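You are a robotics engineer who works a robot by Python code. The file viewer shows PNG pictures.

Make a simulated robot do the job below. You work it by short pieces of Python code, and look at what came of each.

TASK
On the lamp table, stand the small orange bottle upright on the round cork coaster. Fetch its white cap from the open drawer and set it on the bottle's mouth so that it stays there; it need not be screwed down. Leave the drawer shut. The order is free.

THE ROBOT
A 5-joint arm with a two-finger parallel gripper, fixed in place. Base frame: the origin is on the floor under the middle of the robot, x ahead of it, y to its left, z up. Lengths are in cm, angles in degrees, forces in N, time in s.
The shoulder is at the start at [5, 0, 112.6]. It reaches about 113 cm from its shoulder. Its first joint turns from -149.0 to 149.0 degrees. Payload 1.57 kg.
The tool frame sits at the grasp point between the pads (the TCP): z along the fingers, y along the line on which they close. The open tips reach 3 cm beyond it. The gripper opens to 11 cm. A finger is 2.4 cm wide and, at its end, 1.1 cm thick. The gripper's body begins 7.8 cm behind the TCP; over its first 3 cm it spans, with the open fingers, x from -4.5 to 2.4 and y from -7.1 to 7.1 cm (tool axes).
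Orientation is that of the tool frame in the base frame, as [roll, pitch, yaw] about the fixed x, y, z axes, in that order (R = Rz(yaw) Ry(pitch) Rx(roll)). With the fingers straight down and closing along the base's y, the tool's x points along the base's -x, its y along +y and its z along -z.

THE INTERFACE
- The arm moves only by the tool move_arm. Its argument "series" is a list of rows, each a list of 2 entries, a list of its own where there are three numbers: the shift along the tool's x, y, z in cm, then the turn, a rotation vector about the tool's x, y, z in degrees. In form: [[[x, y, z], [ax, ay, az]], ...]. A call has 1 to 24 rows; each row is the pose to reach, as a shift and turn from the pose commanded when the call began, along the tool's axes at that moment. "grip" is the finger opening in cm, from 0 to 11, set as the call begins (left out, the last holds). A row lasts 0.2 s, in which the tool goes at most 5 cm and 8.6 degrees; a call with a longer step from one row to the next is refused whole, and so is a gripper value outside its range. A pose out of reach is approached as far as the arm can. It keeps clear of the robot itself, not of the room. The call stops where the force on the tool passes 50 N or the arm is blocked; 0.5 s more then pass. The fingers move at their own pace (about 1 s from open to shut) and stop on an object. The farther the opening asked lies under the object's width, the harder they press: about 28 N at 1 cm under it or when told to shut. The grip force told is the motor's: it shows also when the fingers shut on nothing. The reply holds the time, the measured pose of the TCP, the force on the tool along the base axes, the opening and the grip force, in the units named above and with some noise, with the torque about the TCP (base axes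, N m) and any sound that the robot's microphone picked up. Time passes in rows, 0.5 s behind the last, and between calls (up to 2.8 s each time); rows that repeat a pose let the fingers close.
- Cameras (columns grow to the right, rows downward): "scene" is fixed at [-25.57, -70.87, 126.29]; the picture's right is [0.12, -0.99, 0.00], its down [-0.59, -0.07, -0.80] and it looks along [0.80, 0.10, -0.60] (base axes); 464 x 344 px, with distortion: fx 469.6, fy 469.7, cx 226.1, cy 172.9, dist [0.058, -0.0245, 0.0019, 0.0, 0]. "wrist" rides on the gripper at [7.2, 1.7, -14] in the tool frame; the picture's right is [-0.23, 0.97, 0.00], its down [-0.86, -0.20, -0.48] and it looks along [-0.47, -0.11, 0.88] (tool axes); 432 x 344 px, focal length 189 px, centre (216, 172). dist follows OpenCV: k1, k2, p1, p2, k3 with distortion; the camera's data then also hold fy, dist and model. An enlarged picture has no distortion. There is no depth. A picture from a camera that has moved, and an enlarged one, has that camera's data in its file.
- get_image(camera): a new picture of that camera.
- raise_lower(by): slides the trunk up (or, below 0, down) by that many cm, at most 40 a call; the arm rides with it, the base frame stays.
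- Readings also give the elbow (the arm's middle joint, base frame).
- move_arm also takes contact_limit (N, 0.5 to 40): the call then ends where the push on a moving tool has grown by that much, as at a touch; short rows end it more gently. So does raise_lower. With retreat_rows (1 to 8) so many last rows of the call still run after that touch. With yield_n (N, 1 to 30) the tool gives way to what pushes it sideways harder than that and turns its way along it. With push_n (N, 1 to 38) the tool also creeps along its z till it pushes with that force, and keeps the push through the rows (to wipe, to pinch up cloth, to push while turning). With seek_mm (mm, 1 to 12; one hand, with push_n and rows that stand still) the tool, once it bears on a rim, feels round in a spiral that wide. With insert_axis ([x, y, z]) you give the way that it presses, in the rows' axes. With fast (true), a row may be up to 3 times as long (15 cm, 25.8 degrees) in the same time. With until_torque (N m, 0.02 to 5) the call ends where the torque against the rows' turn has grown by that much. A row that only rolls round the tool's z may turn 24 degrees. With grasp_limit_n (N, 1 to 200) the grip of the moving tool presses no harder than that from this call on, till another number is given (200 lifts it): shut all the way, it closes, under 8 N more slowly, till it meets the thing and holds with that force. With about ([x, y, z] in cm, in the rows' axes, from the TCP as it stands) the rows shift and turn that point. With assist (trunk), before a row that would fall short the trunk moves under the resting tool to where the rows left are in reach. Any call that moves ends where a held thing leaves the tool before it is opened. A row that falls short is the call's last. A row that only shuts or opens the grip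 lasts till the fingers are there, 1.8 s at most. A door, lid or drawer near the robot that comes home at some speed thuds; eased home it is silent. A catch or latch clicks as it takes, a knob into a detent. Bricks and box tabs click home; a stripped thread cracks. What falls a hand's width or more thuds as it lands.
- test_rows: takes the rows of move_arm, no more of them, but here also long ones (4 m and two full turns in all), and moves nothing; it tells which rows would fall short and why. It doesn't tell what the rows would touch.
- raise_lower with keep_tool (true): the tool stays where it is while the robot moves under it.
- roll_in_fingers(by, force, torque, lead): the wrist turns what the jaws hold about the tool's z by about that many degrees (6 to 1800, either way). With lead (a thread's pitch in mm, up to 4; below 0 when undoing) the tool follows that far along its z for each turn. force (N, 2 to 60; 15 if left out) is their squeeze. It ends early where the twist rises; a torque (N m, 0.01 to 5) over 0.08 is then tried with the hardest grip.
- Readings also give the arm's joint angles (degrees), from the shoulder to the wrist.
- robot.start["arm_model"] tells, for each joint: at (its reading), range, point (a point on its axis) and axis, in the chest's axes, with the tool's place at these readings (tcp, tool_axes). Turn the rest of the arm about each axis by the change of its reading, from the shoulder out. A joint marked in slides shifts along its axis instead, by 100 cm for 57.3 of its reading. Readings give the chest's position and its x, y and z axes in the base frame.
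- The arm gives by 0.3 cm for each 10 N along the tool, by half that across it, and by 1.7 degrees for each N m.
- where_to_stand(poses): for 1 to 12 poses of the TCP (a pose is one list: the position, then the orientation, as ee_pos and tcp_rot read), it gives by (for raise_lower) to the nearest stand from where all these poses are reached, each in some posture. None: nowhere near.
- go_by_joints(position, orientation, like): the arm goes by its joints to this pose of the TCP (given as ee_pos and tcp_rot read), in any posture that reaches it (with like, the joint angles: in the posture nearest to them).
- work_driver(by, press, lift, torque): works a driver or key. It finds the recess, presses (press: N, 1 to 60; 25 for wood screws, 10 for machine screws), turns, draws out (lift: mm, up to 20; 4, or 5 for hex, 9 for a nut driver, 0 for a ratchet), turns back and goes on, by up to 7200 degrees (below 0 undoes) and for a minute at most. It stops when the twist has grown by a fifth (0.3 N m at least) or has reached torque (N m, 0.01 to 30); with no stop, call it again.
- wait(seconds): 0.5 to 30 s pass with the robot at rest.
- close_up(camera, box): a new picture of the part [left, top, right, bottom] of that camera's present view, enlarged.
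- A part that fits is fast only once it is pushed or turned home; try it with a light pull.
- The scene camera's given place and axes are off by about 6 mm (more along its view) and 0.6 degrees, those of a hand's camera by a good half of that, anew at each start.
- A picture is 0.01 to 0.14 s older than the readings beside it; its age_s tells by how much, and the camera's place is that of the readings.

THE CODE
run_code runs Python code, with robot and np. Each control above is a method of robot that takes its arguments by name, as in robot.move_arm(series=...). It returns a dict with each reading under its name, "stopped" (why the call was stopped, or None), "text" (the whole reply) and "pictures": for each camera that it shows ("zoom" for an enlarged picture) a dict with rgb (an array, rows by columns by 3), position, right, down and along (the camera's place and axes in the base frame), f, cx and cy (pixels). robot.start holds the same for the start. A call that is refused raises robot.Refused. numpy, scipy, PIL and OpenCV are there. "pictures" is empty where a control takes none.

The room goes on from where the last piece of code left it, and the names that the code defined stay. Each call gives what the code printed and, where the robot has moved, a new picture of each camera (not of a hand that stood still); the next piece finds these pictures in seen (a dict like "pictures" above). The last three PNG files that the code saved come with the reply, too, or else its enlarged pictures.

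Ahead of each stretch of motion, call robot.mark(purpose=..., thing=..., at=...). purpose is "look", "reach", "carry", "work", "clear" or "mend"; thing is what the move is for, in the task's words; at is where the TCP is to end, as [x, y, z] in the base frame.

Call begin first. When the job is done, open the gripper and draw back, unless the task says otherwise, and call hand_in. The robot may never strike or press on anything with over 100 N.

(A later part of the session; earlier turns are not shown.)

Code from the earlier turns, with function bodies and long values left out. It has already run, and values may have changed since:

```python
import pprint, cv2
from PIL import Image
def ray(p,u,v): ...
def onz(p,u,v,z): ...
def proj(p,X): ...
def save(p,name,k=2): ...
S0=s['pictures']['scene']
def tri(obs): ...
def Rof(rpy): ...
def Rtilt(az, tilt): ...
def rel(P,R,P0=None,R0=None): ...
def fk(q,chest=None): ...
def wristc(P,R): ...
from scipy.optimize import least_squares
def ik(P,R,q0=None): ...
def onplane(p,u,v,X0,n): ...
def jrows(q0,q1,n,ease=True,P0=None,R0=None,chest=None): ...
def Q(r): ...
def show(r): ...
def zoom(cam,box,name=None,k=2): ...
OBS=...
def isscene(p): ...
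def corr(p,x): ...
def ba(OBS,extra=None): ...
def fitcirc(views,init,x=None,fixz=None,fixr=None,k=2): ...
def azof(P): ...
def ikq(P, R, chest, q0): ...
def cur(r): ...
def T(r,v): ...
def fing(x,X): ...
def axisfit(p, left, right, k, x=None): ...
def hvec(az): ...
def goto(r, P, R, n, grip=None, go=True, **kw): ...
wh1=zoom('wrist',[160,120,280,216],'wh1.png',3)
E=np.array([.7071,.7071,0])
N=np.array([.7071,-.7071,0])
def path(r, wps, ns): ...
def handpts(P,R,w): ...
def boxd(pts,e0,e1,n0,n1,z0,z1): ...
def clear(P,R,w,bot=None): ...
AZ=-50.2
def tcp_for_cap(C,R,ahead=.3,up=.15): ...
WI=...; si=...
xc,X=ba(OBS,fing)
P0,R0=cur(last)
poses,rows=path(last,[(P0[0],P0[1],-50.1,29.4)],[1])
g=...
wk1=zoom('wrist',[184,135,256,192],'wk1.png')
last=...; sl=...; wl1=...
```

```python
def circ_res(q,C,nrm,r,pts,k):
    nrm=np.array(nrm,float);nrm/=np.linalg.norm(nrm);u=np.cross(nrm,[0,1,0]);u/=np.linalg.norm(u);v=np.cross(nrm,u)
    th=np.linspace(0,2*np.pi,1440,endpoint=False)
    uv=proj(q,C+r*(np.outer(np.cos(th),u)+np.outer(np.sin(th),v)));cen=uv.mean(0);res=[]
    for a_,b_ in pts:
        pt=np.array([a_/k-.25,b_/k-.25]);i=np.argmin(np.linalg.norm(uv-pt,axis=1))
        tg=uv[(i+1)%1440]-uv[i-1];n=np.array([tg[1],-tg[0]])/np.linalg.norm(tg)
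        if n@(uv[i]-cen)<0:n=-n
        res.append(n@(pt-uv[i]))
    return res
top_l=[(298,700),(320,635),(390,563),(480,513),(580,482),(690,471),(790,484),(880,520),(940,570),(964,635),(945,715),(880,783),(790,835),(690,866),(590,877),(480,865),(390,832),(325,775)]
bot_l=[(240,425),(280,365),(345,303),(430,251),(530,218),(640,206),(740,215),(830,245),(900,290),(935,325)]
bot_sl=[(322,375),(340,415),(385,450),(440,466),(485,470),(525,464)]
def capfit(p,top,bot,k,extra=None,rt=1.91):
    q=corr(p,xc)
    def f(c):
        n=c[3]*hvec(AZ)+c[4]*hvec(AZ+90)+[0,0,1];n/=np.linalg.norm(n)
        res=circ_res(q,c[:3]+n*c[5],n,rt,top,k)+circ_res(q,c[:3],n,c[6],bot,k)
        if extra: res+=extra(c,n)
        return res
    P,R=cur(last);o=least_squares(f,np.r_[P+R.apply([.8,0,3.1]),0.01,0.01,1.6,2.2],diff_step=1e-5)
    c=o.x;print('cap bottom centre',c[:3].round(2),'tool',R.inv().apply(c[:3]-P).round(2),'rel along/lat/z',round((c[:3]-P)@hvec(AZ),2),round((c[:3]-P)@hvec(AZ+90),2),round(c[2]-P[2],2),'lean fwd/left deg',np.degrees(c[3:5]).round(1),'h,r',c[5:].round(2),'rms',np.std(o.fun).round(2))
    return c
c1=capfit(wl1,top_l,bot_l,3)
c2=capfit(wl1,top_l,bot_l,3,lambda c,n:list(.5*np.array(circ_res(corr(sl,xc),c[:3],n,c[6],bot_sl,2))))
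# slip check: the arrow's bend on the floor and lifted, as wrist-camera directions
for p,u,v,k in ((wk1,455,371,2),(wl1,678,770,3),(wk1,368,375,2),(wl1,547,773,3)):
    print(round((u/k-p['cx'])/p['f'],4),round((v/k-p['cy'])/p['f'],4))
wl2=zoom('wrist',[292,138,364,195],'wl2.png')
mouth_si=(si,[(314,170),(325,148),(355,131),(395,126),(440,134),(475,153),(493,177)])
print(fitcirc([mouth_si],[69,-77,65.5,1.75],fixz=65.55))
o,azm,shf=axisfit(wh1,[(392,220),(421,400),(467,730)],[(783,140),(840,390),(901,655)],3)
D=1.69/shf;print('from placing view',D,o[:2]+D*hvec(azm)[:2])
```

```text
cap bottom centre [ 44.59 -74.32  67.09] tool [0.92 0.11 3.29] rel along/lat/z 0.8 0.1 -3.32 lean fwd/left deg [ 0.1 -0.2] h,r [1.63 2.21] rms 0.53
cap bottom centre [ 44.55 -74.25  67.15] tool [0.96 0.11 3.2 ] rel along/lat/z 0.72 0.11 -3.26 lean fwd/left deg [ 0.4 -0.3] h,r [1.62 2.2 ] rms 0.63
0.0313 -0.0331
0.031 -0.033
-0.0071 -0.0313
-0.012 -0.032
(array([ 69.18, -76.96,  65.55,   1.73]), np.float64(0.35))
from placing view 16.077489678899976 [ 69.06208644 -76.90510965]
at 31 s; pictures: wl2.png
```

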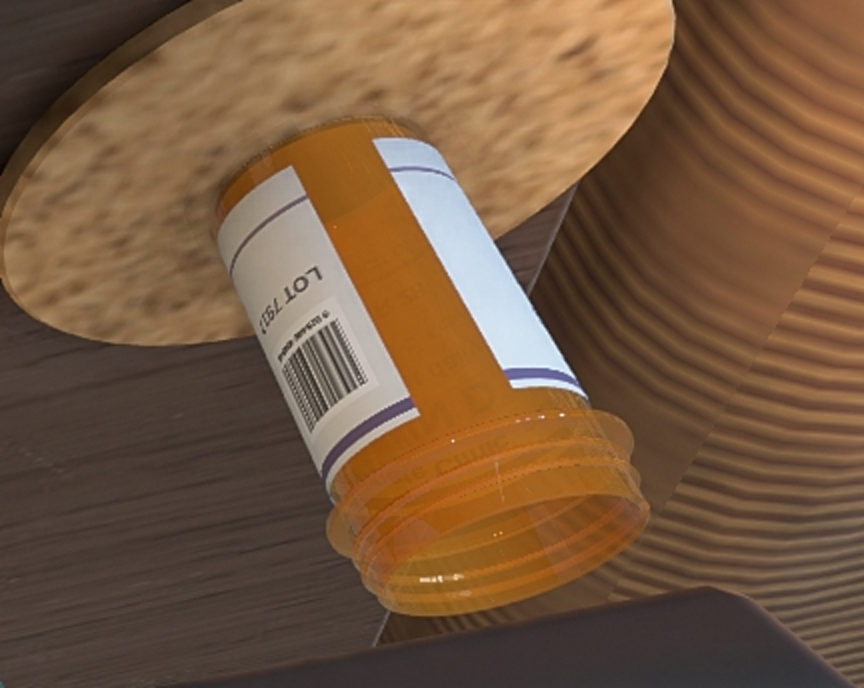

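```python
B2=np.array([69.08,-76.9,65.55])
Pt=B2-0.76*hvec(AZ)-0.1*hvec(AZ+90)
P0,R0=cur(last)
mid=P0+(Pt-P0)*.5
poses,rows=path(last,[(mid[0],mid[1],AZ,29.2),(Pt[0],Pt[1],AZ,29.2)],[5,6])
t=robot.test_rows(series=rows)['text'];print(Pt,t,poses[-1][0])
if 'every row' in t:
    robot.mark(purpose='carry',thing='white cap',at=[round(float(Pt[0]),1),round(float(Pt[1]),1),67.9])
    last=robot.move_arm(series=rows);show(last);rM=last
    wm1=zoom('wrist',[162,92,276,183],'wm1.png',3)
    sm=zoom('scene',[270,115,347,173],'sm.png',3)
```

```text
[ 68.51668828 -76.38011549  65.55      ] every row is in reach [ 68.51668828 -76.38011549  70.40996836]
time_s: 33.9
ee_pos: [68.63, -76.3, 70.3]
tcp_rot: [-179.9, 29.2, 129.9]
force: [-0.6, -0.4, -0.3]
ft_torque: [-0.04, 0.01, 0.01]
width: 4.33
grasp_force: 13.0
joint angles: [50.2, 0.0, 0.0, 20.4, -0.1, -60.8, 0.0]
elbow: [54.66, -59.73, 91.23]
joints allow a turn about the tool's z of: [170.0, -170.0]
trunk travel left (down, up): [-40.7, 56.3]
chest position: [0.09, -0.08, 91.11]
chest axes: [[1.0, 0.0, 0.0001], [0.0, 1.0, 0.0], [-0.0001, 0.0, 1.0]]
at 34 s; pictures: scene, wrist, wm1.png, sm.png
```

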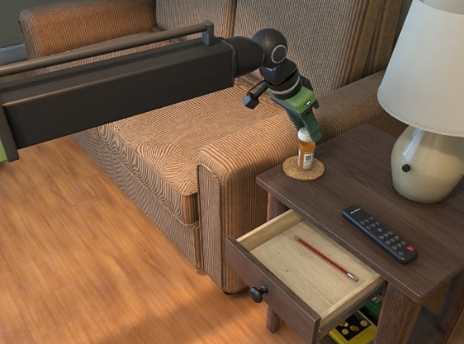

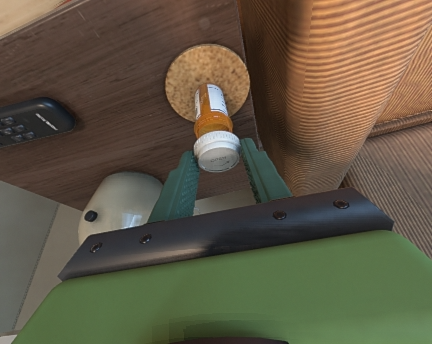

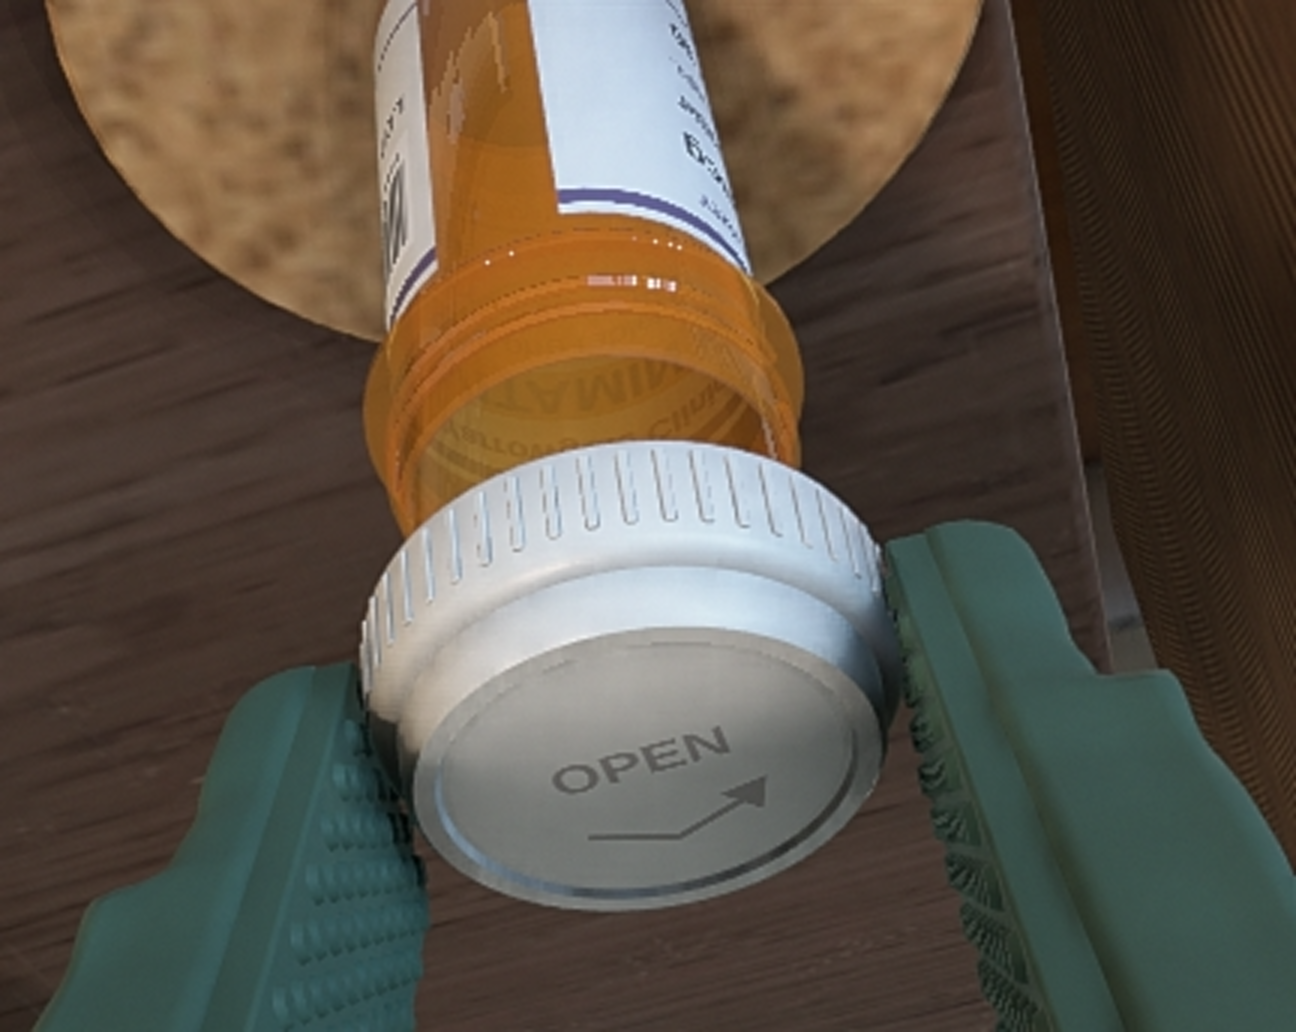

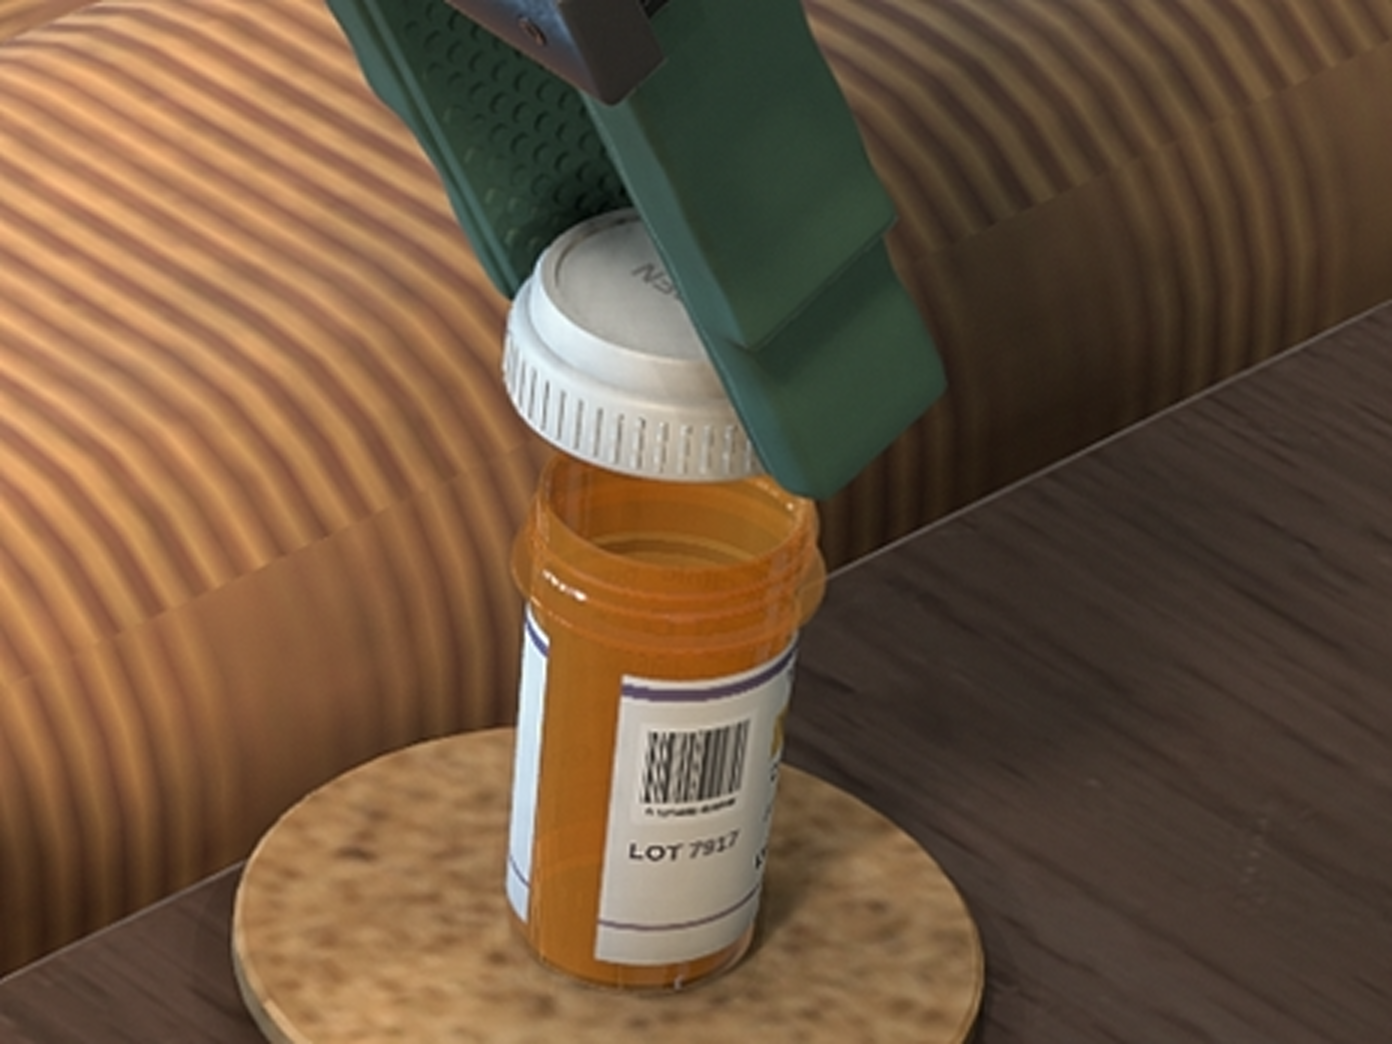

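```python
sc3=80/114
def l2m(pts): # same wrist-frame points, from the earlier zoom to this one
    return [(((u/3-wl1['cx'])/wl1['f']*wm1['f']+wm1['cx'])*3,((v/3-wl1['cy'])/wl1['f']*wm1['f']+wm1['cy'])*3) for u,v in pts]
top_m=l2m(top_l);bot_m=l2m(bot_l)
bot_sm=[(503,360),(515,397),(545,434),(590,463),(640,477),(690,481),(740,477)]
top_sm=[(535,278),(545,248),(580,222),(625,208),(545,308),(580,336),(630,354),(690,360)]
fl_m=[(363,410),(368,375),(380,347),(375,465),(770,295),(793,335),(803,380),(801,415)]
fl_sm=[(512,562),(516,540),(522,594),(826,580),(821,555),(818,605)]
def dbg(p,circs,name,k=3):
    im=cv2.resize(np.ascontiguousarray(p['rgb']),None,fx=k,fy=k,interpolation=cv2.INTER_CUBIC)
    th=np.linspace(0,2*np.pi,90)
    for (C,r,col) in circs:
        uv=(proj(corr(p,xc),np.array(C)+r*np.c_[np.cos(th),np.sin(th),0*th])+.25)*k
        for u,v in uv: cv2.circle(im,(int(round(u)),int(round(v))),1,col,-1)
    Image.fromarray(im).save(name)
qw,qs=corr(wm1,xc),corr(sm,xc);up=[0,0,1]
def fcap(c): return circ_res(qw,c[:3]+[0,0,c[3]],up,c[4],top_m,3)+circ_res(qw,c[:3],up,c[5],bot_m,3)+circ_res(qs,c[:3],up,c[5],bot_sm,3)+circ_res(qs,c[:3]+[0,0,c[3]],up,c[4],top_sm,3)
oc=least_squares(fcap,[69.1,-76.9,67,1.6,1.91,2.2],diff_step=1e-5);print('cap',oc.x.round(2),np.std(oc.fun).round(2))
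def ffl(c): return circ_res(qw,c[:3],up,c[3],fl_m,3)+circ_res(qs,c[:3],up,c[3],fl_sm,3)
of=least_squares(ffl,[69.1,-76.9,64.5,2.0],diff_step=1e-5);print('flange',of.x.round(2),np.std(of.fun).round(2))
d=of.x[:3]-oc.x[:3];print('bottle minus cap along/lat/z',(d@hvec(AZ)).round(2),(d@hvec(AZ+90)).round(2),d[2].round(2))
cs=[(oc.x[:3],oc.x[5],(255,0,0)),(oc.x[:3]+[0,0,oc.x[3]],oc.x[4],(255,0,0)),(of.x[:3],of.x[3],(0,255,0)),(of.x[:3]+[0,0,1.07],1.72,(0,255,255)),(of.x[:3]-[0,0,5.9],1.65,(0,255,255))]
dbg(wm1,cs,'d1.png');dbg(sm,cs,'d2.png')
```

```text
cap [ 69.26 -76.77  67.15   1.59   1.9    2.21] 0.76
flange [ 69.28 -76.96  64.31   2.06] 0.57
bottle minus cap along/lat/z 0.16 -0.11 -2.85
at 34 s; pictures: d1.png, d2.png
```

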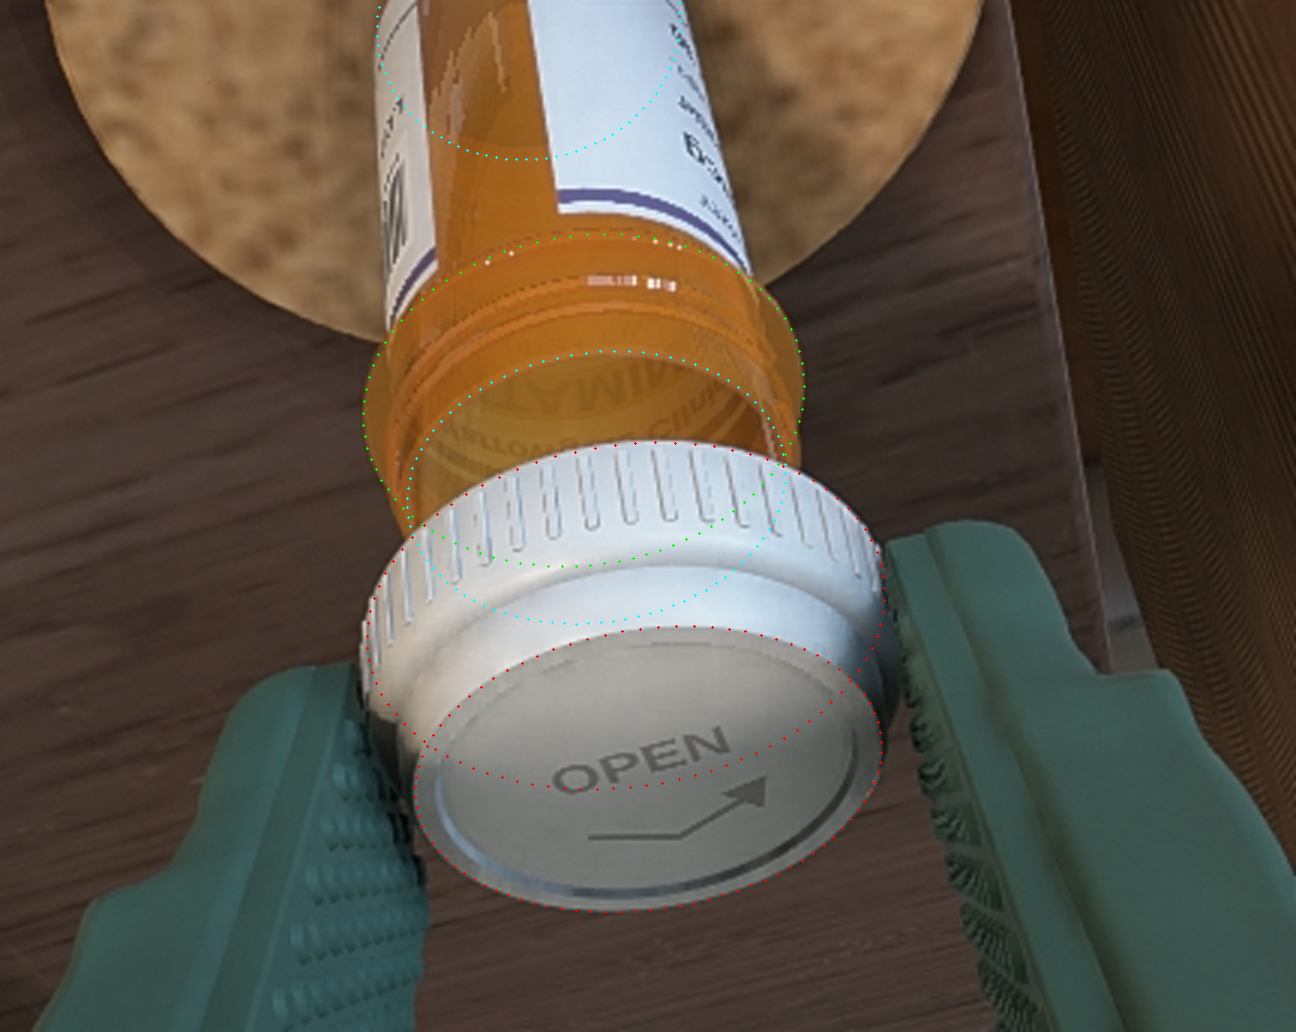

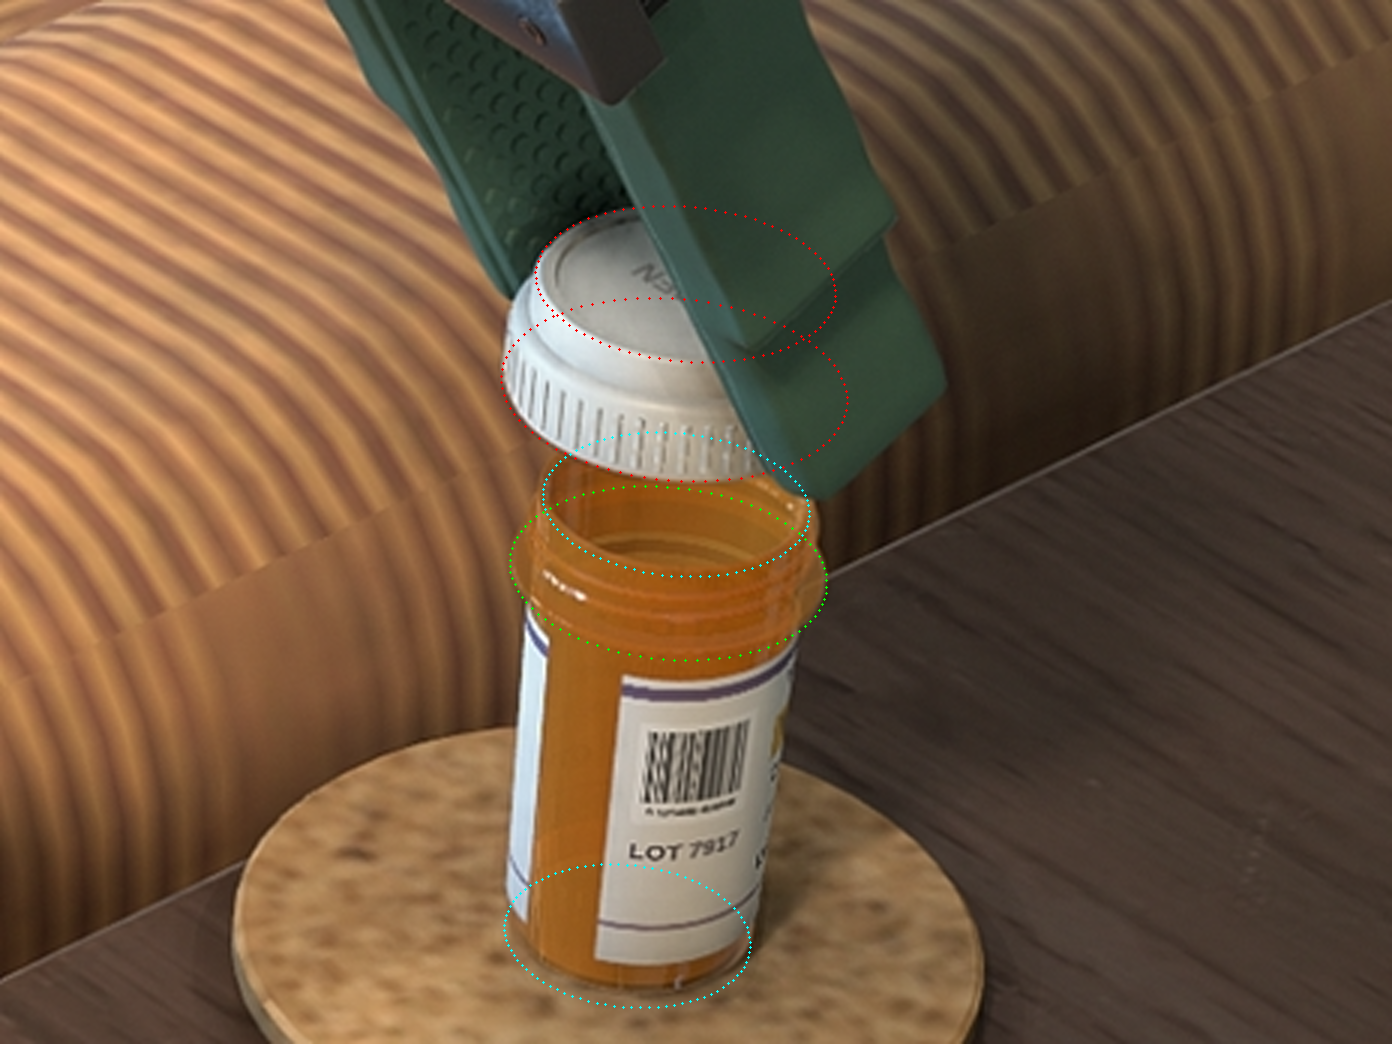

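```python
P0,R0=cur(last)
dv=0.13*hvec(AZ)-0.12*hvec(AZ+90)
last=robot.move_arm(series=[rel(P0+dv,R0,P0,R0)]);show(last);rN=last
print('moved',(cur(last)[0]-P0)@hvec(AZ),(cur(last)[0]-P0)@hvec(AZ+90))
wn1=zoom('wrist',[162,92,276,183],'wn1.png',3)
sn=zoom('scene',[270,115,347,173],'sn.png',3)
```

```text
time_s: 34.6
ee_pos: [68.37, -76.45, 70.31]
tcp_rot: [-179.9, 29.2, 129.9]
force: [0.2, 0.2, -1.0]
ft_torque: [-0.04, -0.03, 0.0]
width: 4.33
grasp_force: 13.6
joint angles: [50.3, 0.0, 0.0, 20.5, 0.0, -60.8, -0.2]
elbow: [54.58, -59.9, 91.09]
joints allow a turn about the tool's z of: [170.0, -170.0]
trunk travel left (down, up): [-40.7, 56.3]
chest position: [0.09, -0.08, 91.11]
chest axes: [[1.0, 0.0, 0.0001], [0.0, 1.0, 0.0], [-0.0001, 0.0, 1.0]]
moved -0.05118599332704972 -0.29577017105705605
at 35 s; pictures: scene, wrist, wn1.png, sn.png
```

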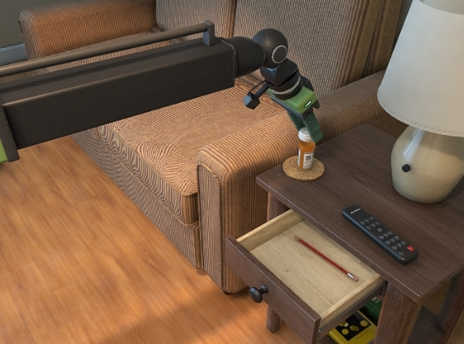

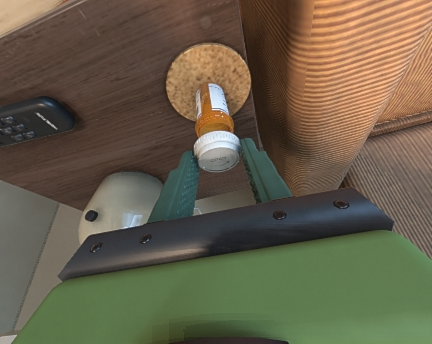

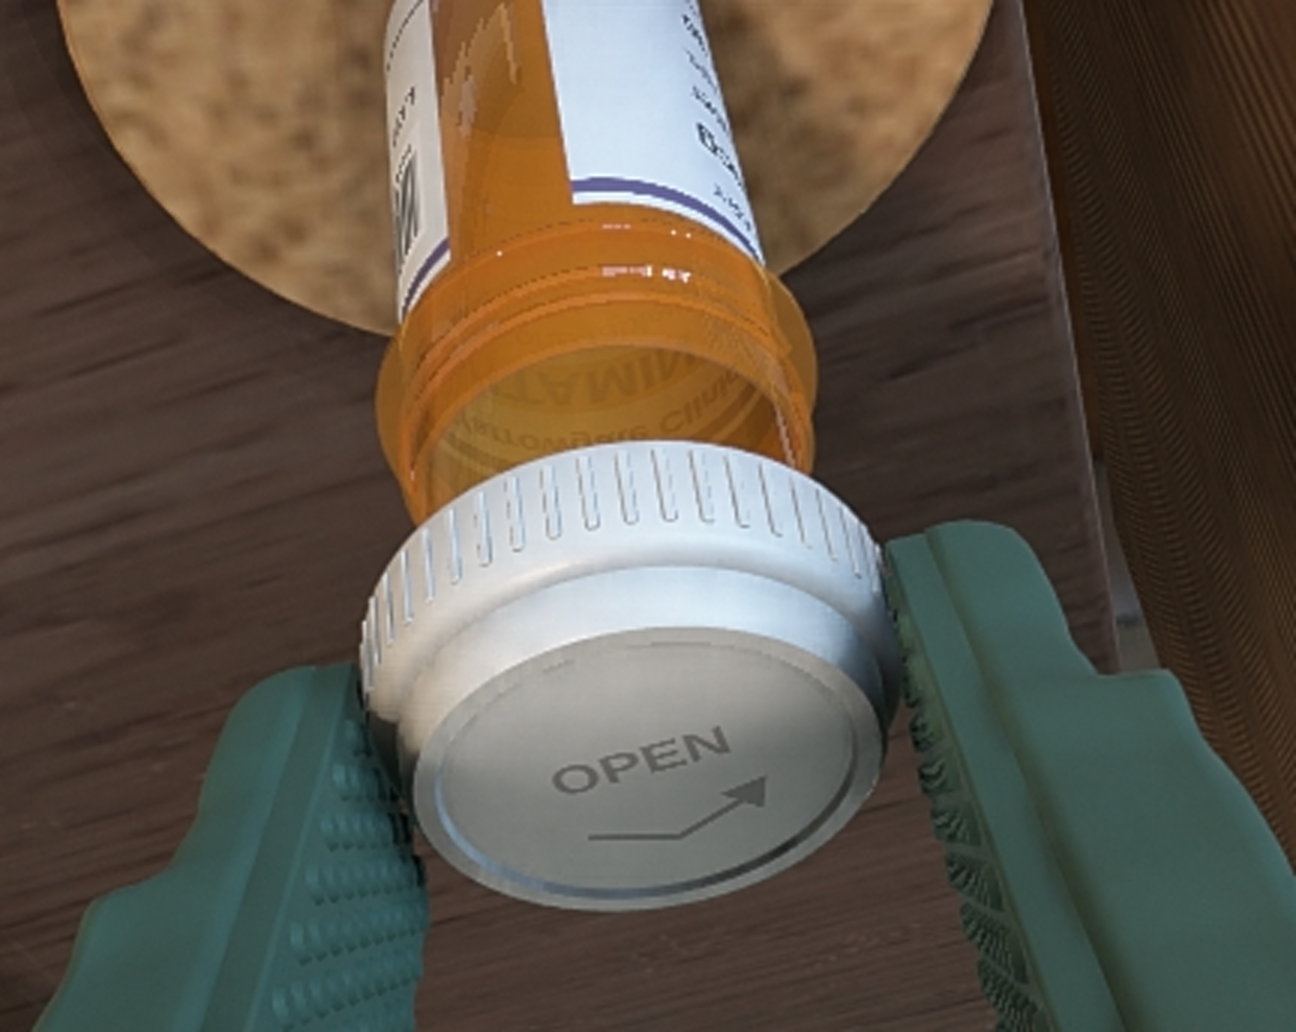

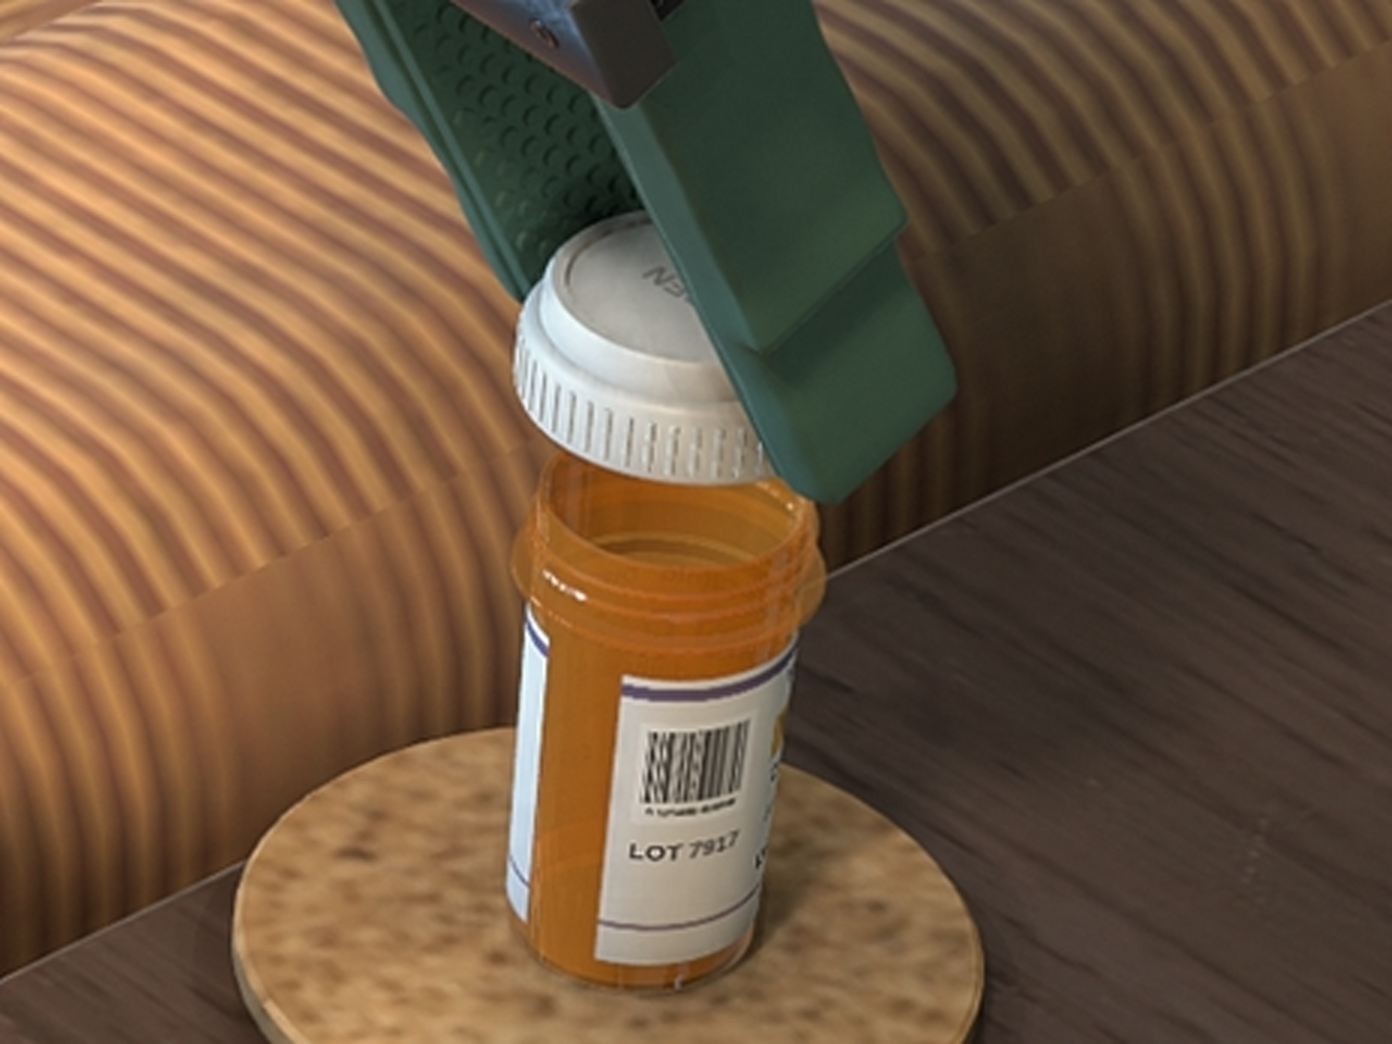

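```python
last=robot.raise_lower(by=-2.9,contact_limit=2);show(last);rO=last
wo1=zoom('wrist',[162,92,276,183],'wo1.png',3)
so=zoom('scene',[270,115,347,173],'so.png',3)
```

```text
time_s: 36.9
ee_pos: [68.59, -76.29, 67.96]
tcp_rot: [-179.8, 29.3, 129.9]
force: [-1.0, 0.3, 1.4]
ft_torque: [0.04, -0.02, 0.01]
width: 4.33
grasp_force: 13.2
joint angles: [50.2, 0.0, 0.0, 20.5, 0.0, -60.7, -0.2]
elbow: [54.75, -59.65, 88.49]
trunk travel left (down, up): [-38.2, 58.8]
chest position: [-0.08, -0.01, 88.71]
chest axes: [[1.0, 0.0, 0.0002], [0.0, 1.0, -0.0001], [-0.0002, 0.0001, 1.0]]
stopped: the force on the tool changed by as much as was asked; the commanded pose is now the measured one
at 37 s; pictures: scene, wrist, wo1.png, so.png
```

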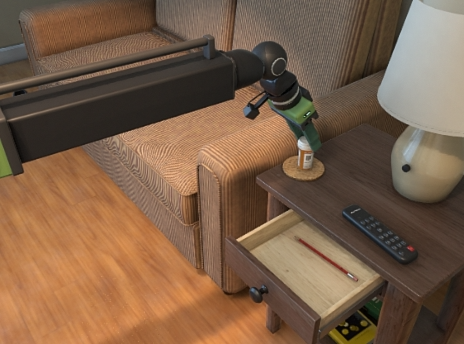

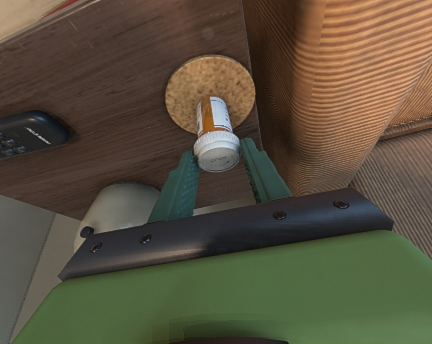

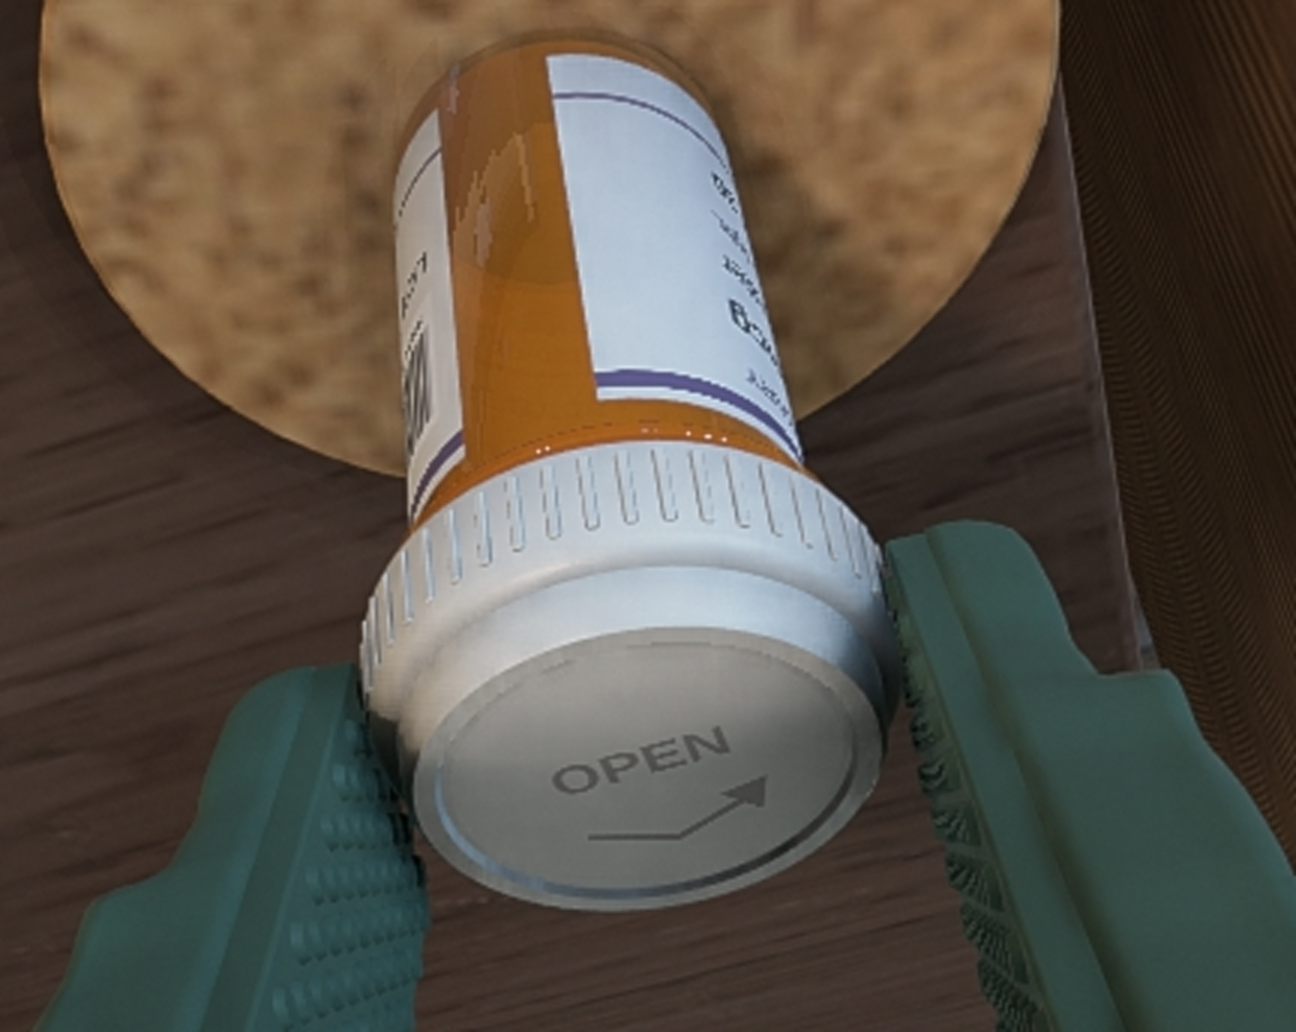

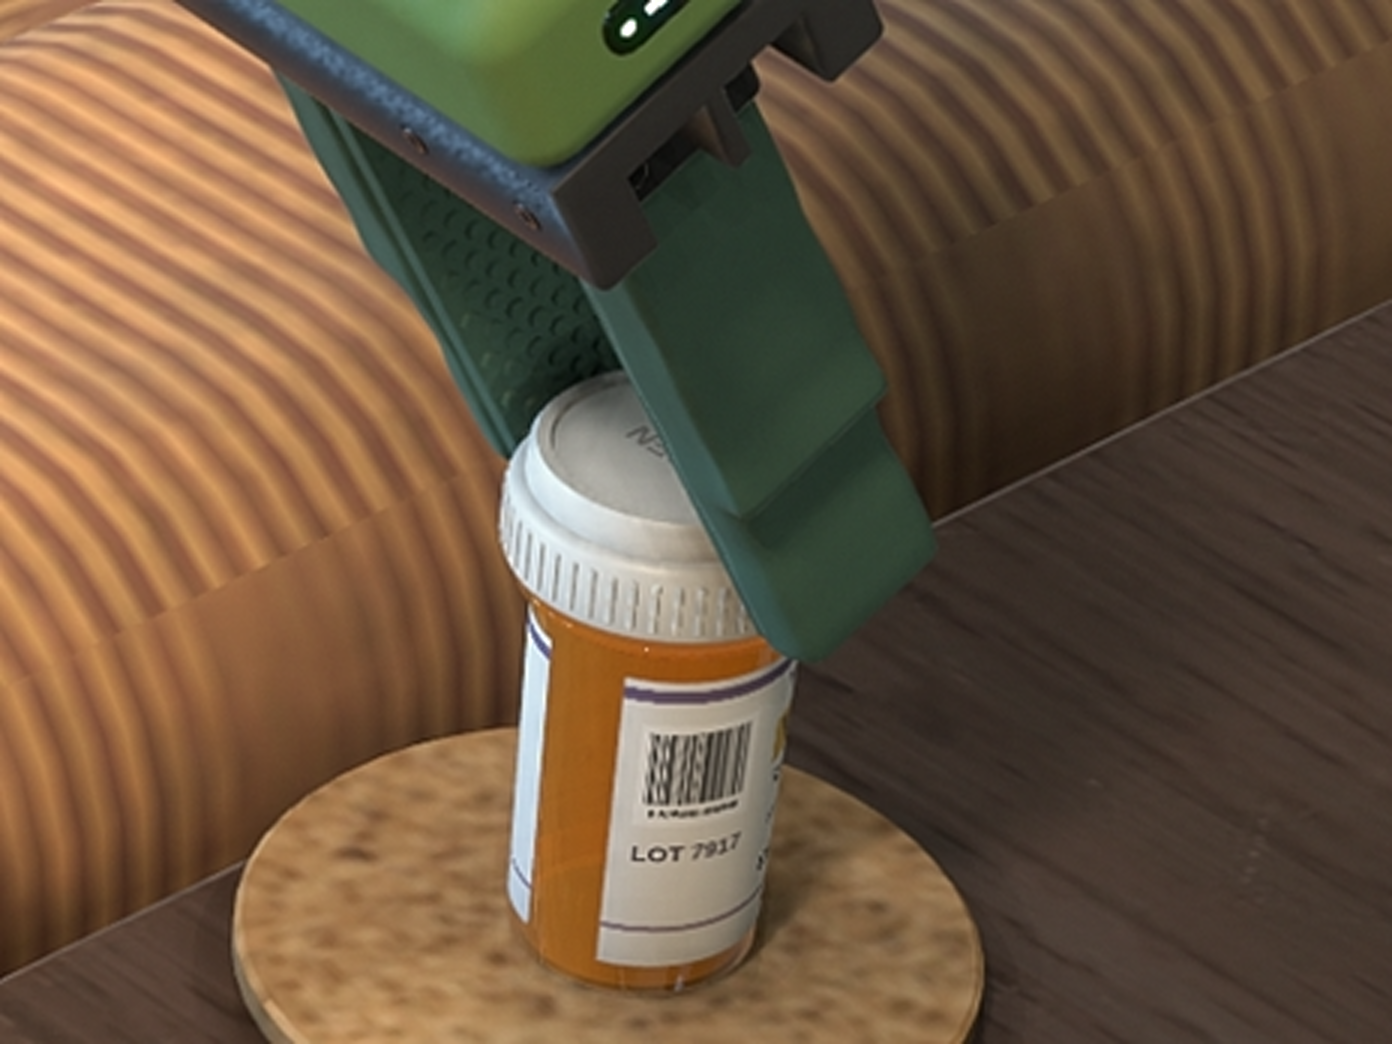

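```python
P0,R0=cur(last)
p1=P0-6*hvec(AZ)
poses,rows=path(last,[(p1[0],p1[1],AZ,32)],[4])
rows=[[[0,0,0],[0,0,0]]]*4+rows
t=robot.test_rows(series=rows)['text'];print(t,[P.round(1) for P,R in poses])
if 'every row' in t:
    robot.mark(purpose='clear',thing='white cap',at=[round(float(v),1) for v in poses[-1][0]])
    last=robot.move_arm(series=rows,grip=7);show(last);rP=last
    wp1=zoom('wrist',[170,115,270,195],'wp1.png',2)
    sp=zoom('scene',[270,125,347,183],'sp.png',3)
```

```text
every row is in reach [array([ 68. , -75.6,  68. ]), array([ 66.7, -74. ,  68.2]), array([ 65.3, -72.4,  68.4]), array([ 64.7, -71.7,  68.5])]
time_s: 39.2
ee_pos: [64.76, -71.81, 68.59]
tcp_rot: [179.9, 31.9, 129.8]
force: [1.1, 0.1, -0.1]
ft_torque: [0.0, 0.0, 0.0]
width: 7.04
grasp_force: 0.1
joint angles: [50.3, 0.0, 0.0, 16.6, 0.1, -58.1, -0.2]
elbow: [50.52, -54.73, 88.9]
joints allow a turn about the tool's z of: [170.0, -170.0]
trunk travel left (down, up): [-38.2, 58.8]
chest position: [-0.04, 0.03, 88.72]
chest axes: [[1.0, 0.0, 0.0001], [0.0, 1.0, 0.0], [-0.0001, 0.0, 1.0]]
at 39 s; pictures: scene, wrist, wp1.png, sp.png
```

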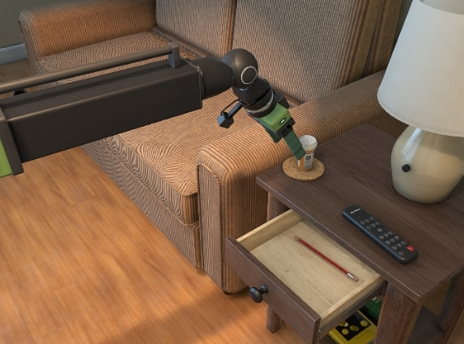

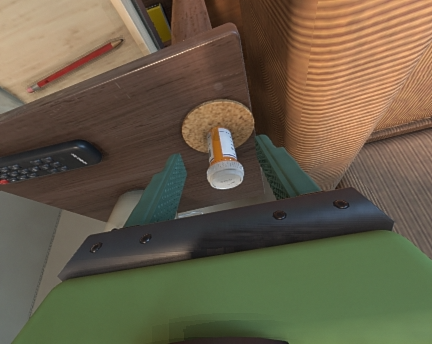

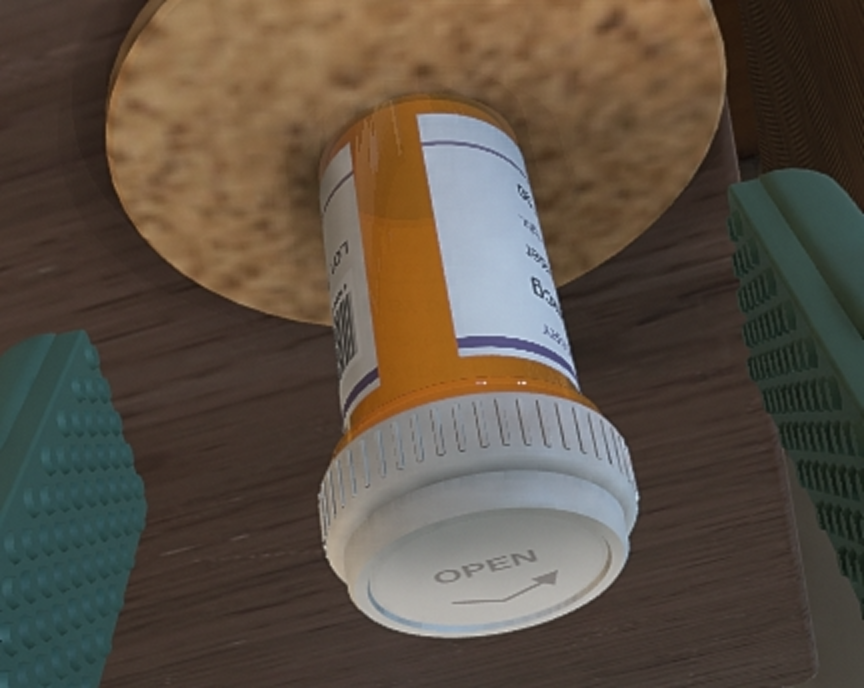

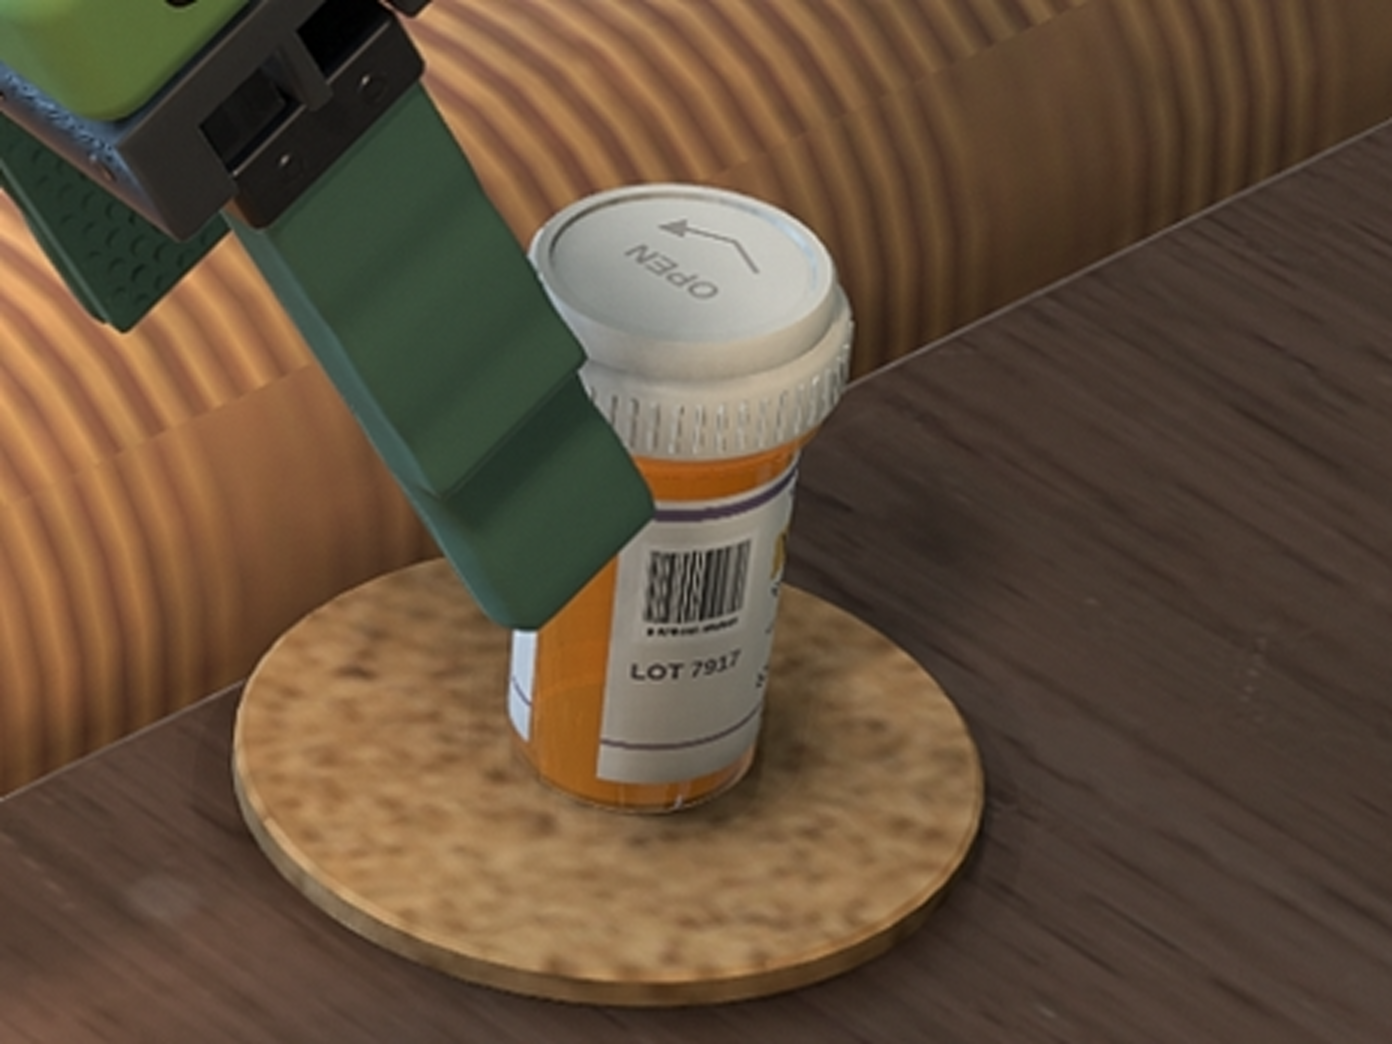

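```python
OBS['knob'].append((WI,131,15))
print(tri([(corr(p,xc),u,v) for p,u,v in OBS['knob']]))
KN=np.array([35.47,-68.01,50.65]);Rk=Rtilt(-45,40)
Pk=KN-3.4*N-Rk.apply([-1.15,0,3]);print(Pk,np.hypot(*(wristc(Pk,Rk)[:2]-[5,0])))
P0,R0=cur(last)
poses,rows=path(last,[(59.5,-68.3,-50,33),(Pk[0],Pk[1],-45,40)],[3,9])
cl=[clear(P,R,7,B2) for P,R in poses];print({k:min(c[k] for c in cl) for k in cl[0]})
t=robot.test_rows(series=rows)['text'];print(t)
if 'every row' in t:
    robot.mark(purpose='reach',thing='drawer',at=[round(float(v),1) for v in Pk])
    last=robot.move_arm(series=rows,grip=0);show(last);rQ=last
    WQ=robot.get_image(camera='wrist')['pictures']['wrist']
    print(proj(corr(WQ,xc),KN))
    Pq,Rq=cur(last);lead=T(last,[-1.15,0,3]);print('lead',lead.round(2),(KN-lead)@N,(KN-lead)@E)
    if last['stopped'] is None and (KN-lead)@N>2.8:
        last=robot.raise_lower(by=float(KN[2]-lead[2]));show(last);rR=last
        wr1=zoom('wrist',[160,110,280,206],'wr1.png',2)
        sr=zoom('scene',[215,255,305,323],'sr.png',2)
```

```text
(array([ 35.48, -68.01,  50.65]), [0.02, 0.03, 0.03, 0.01])
[ 31.07937506 -63.61937506  52.20892758] 54.96320757788533
{'top': 7.4, 'front': 11.8, 'left': 10.8, 'floor': 17.6, 'sofa': 4.3, 'bot': 6.0}
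every row is in reach
time_s: 42.2
ee_pos: [30.94, -63.73, 70.38]
tcp_rot: [179.8, 40.1, 135.0]
force: [0.6, -0.2, -1.1]
ft_torque: [-0.03, -0.03, -0.01]
width: 0.08
grasp_force: 0.0
joint angles: [74.1, 0.0, 0.0, 1.7, 22.5, -55.8, -36.1]
elbow: [17.56, -43.41, 88.45]
joints allow a turn about the tool's z of: [200.0, -130.0]
trunk travel left (down, up): [-38.2, 58.8]
chest position: [0.04, -0.01, 88.56]
chest axes: [[1.0, 0.0, 0.0002], [0.0, 1.0, 0.0001], [-0.0002, -0.0001, 1.0]]
[[205.77929918  68.21023732]]
lead [ 32.94 -65.71  68.83] 3.4175592397132855 0.16630314618084607
time_s: 44.6
ee_pos: [30.89, -63.69, 52.34]
tcp_rot: [179.8, 40.0, 134.8]
force: [-0.1, -0.4, 0.0]
ft_torque: [-0.02, 0.0, -0.01]
width: 0.08
grasp_force: 0.1
joint angles: [74.1, 0.0, 0.0, 1.7, 22.3, -55.9, -35.9]
elbow: [17.34, -43.55, 70.51]
trunk travel left (down, up): [-20.0, 77.0]
chest position: [0.06, -0.02, 70.57]
chest axes: [[1.0, 0.0, 0.0002], [0.0, 1.0, 0.0], [-0.0002, 0.0, 1.0]]
at 45 s; pictures: scene, wrist, wr1.png, sr.png
```

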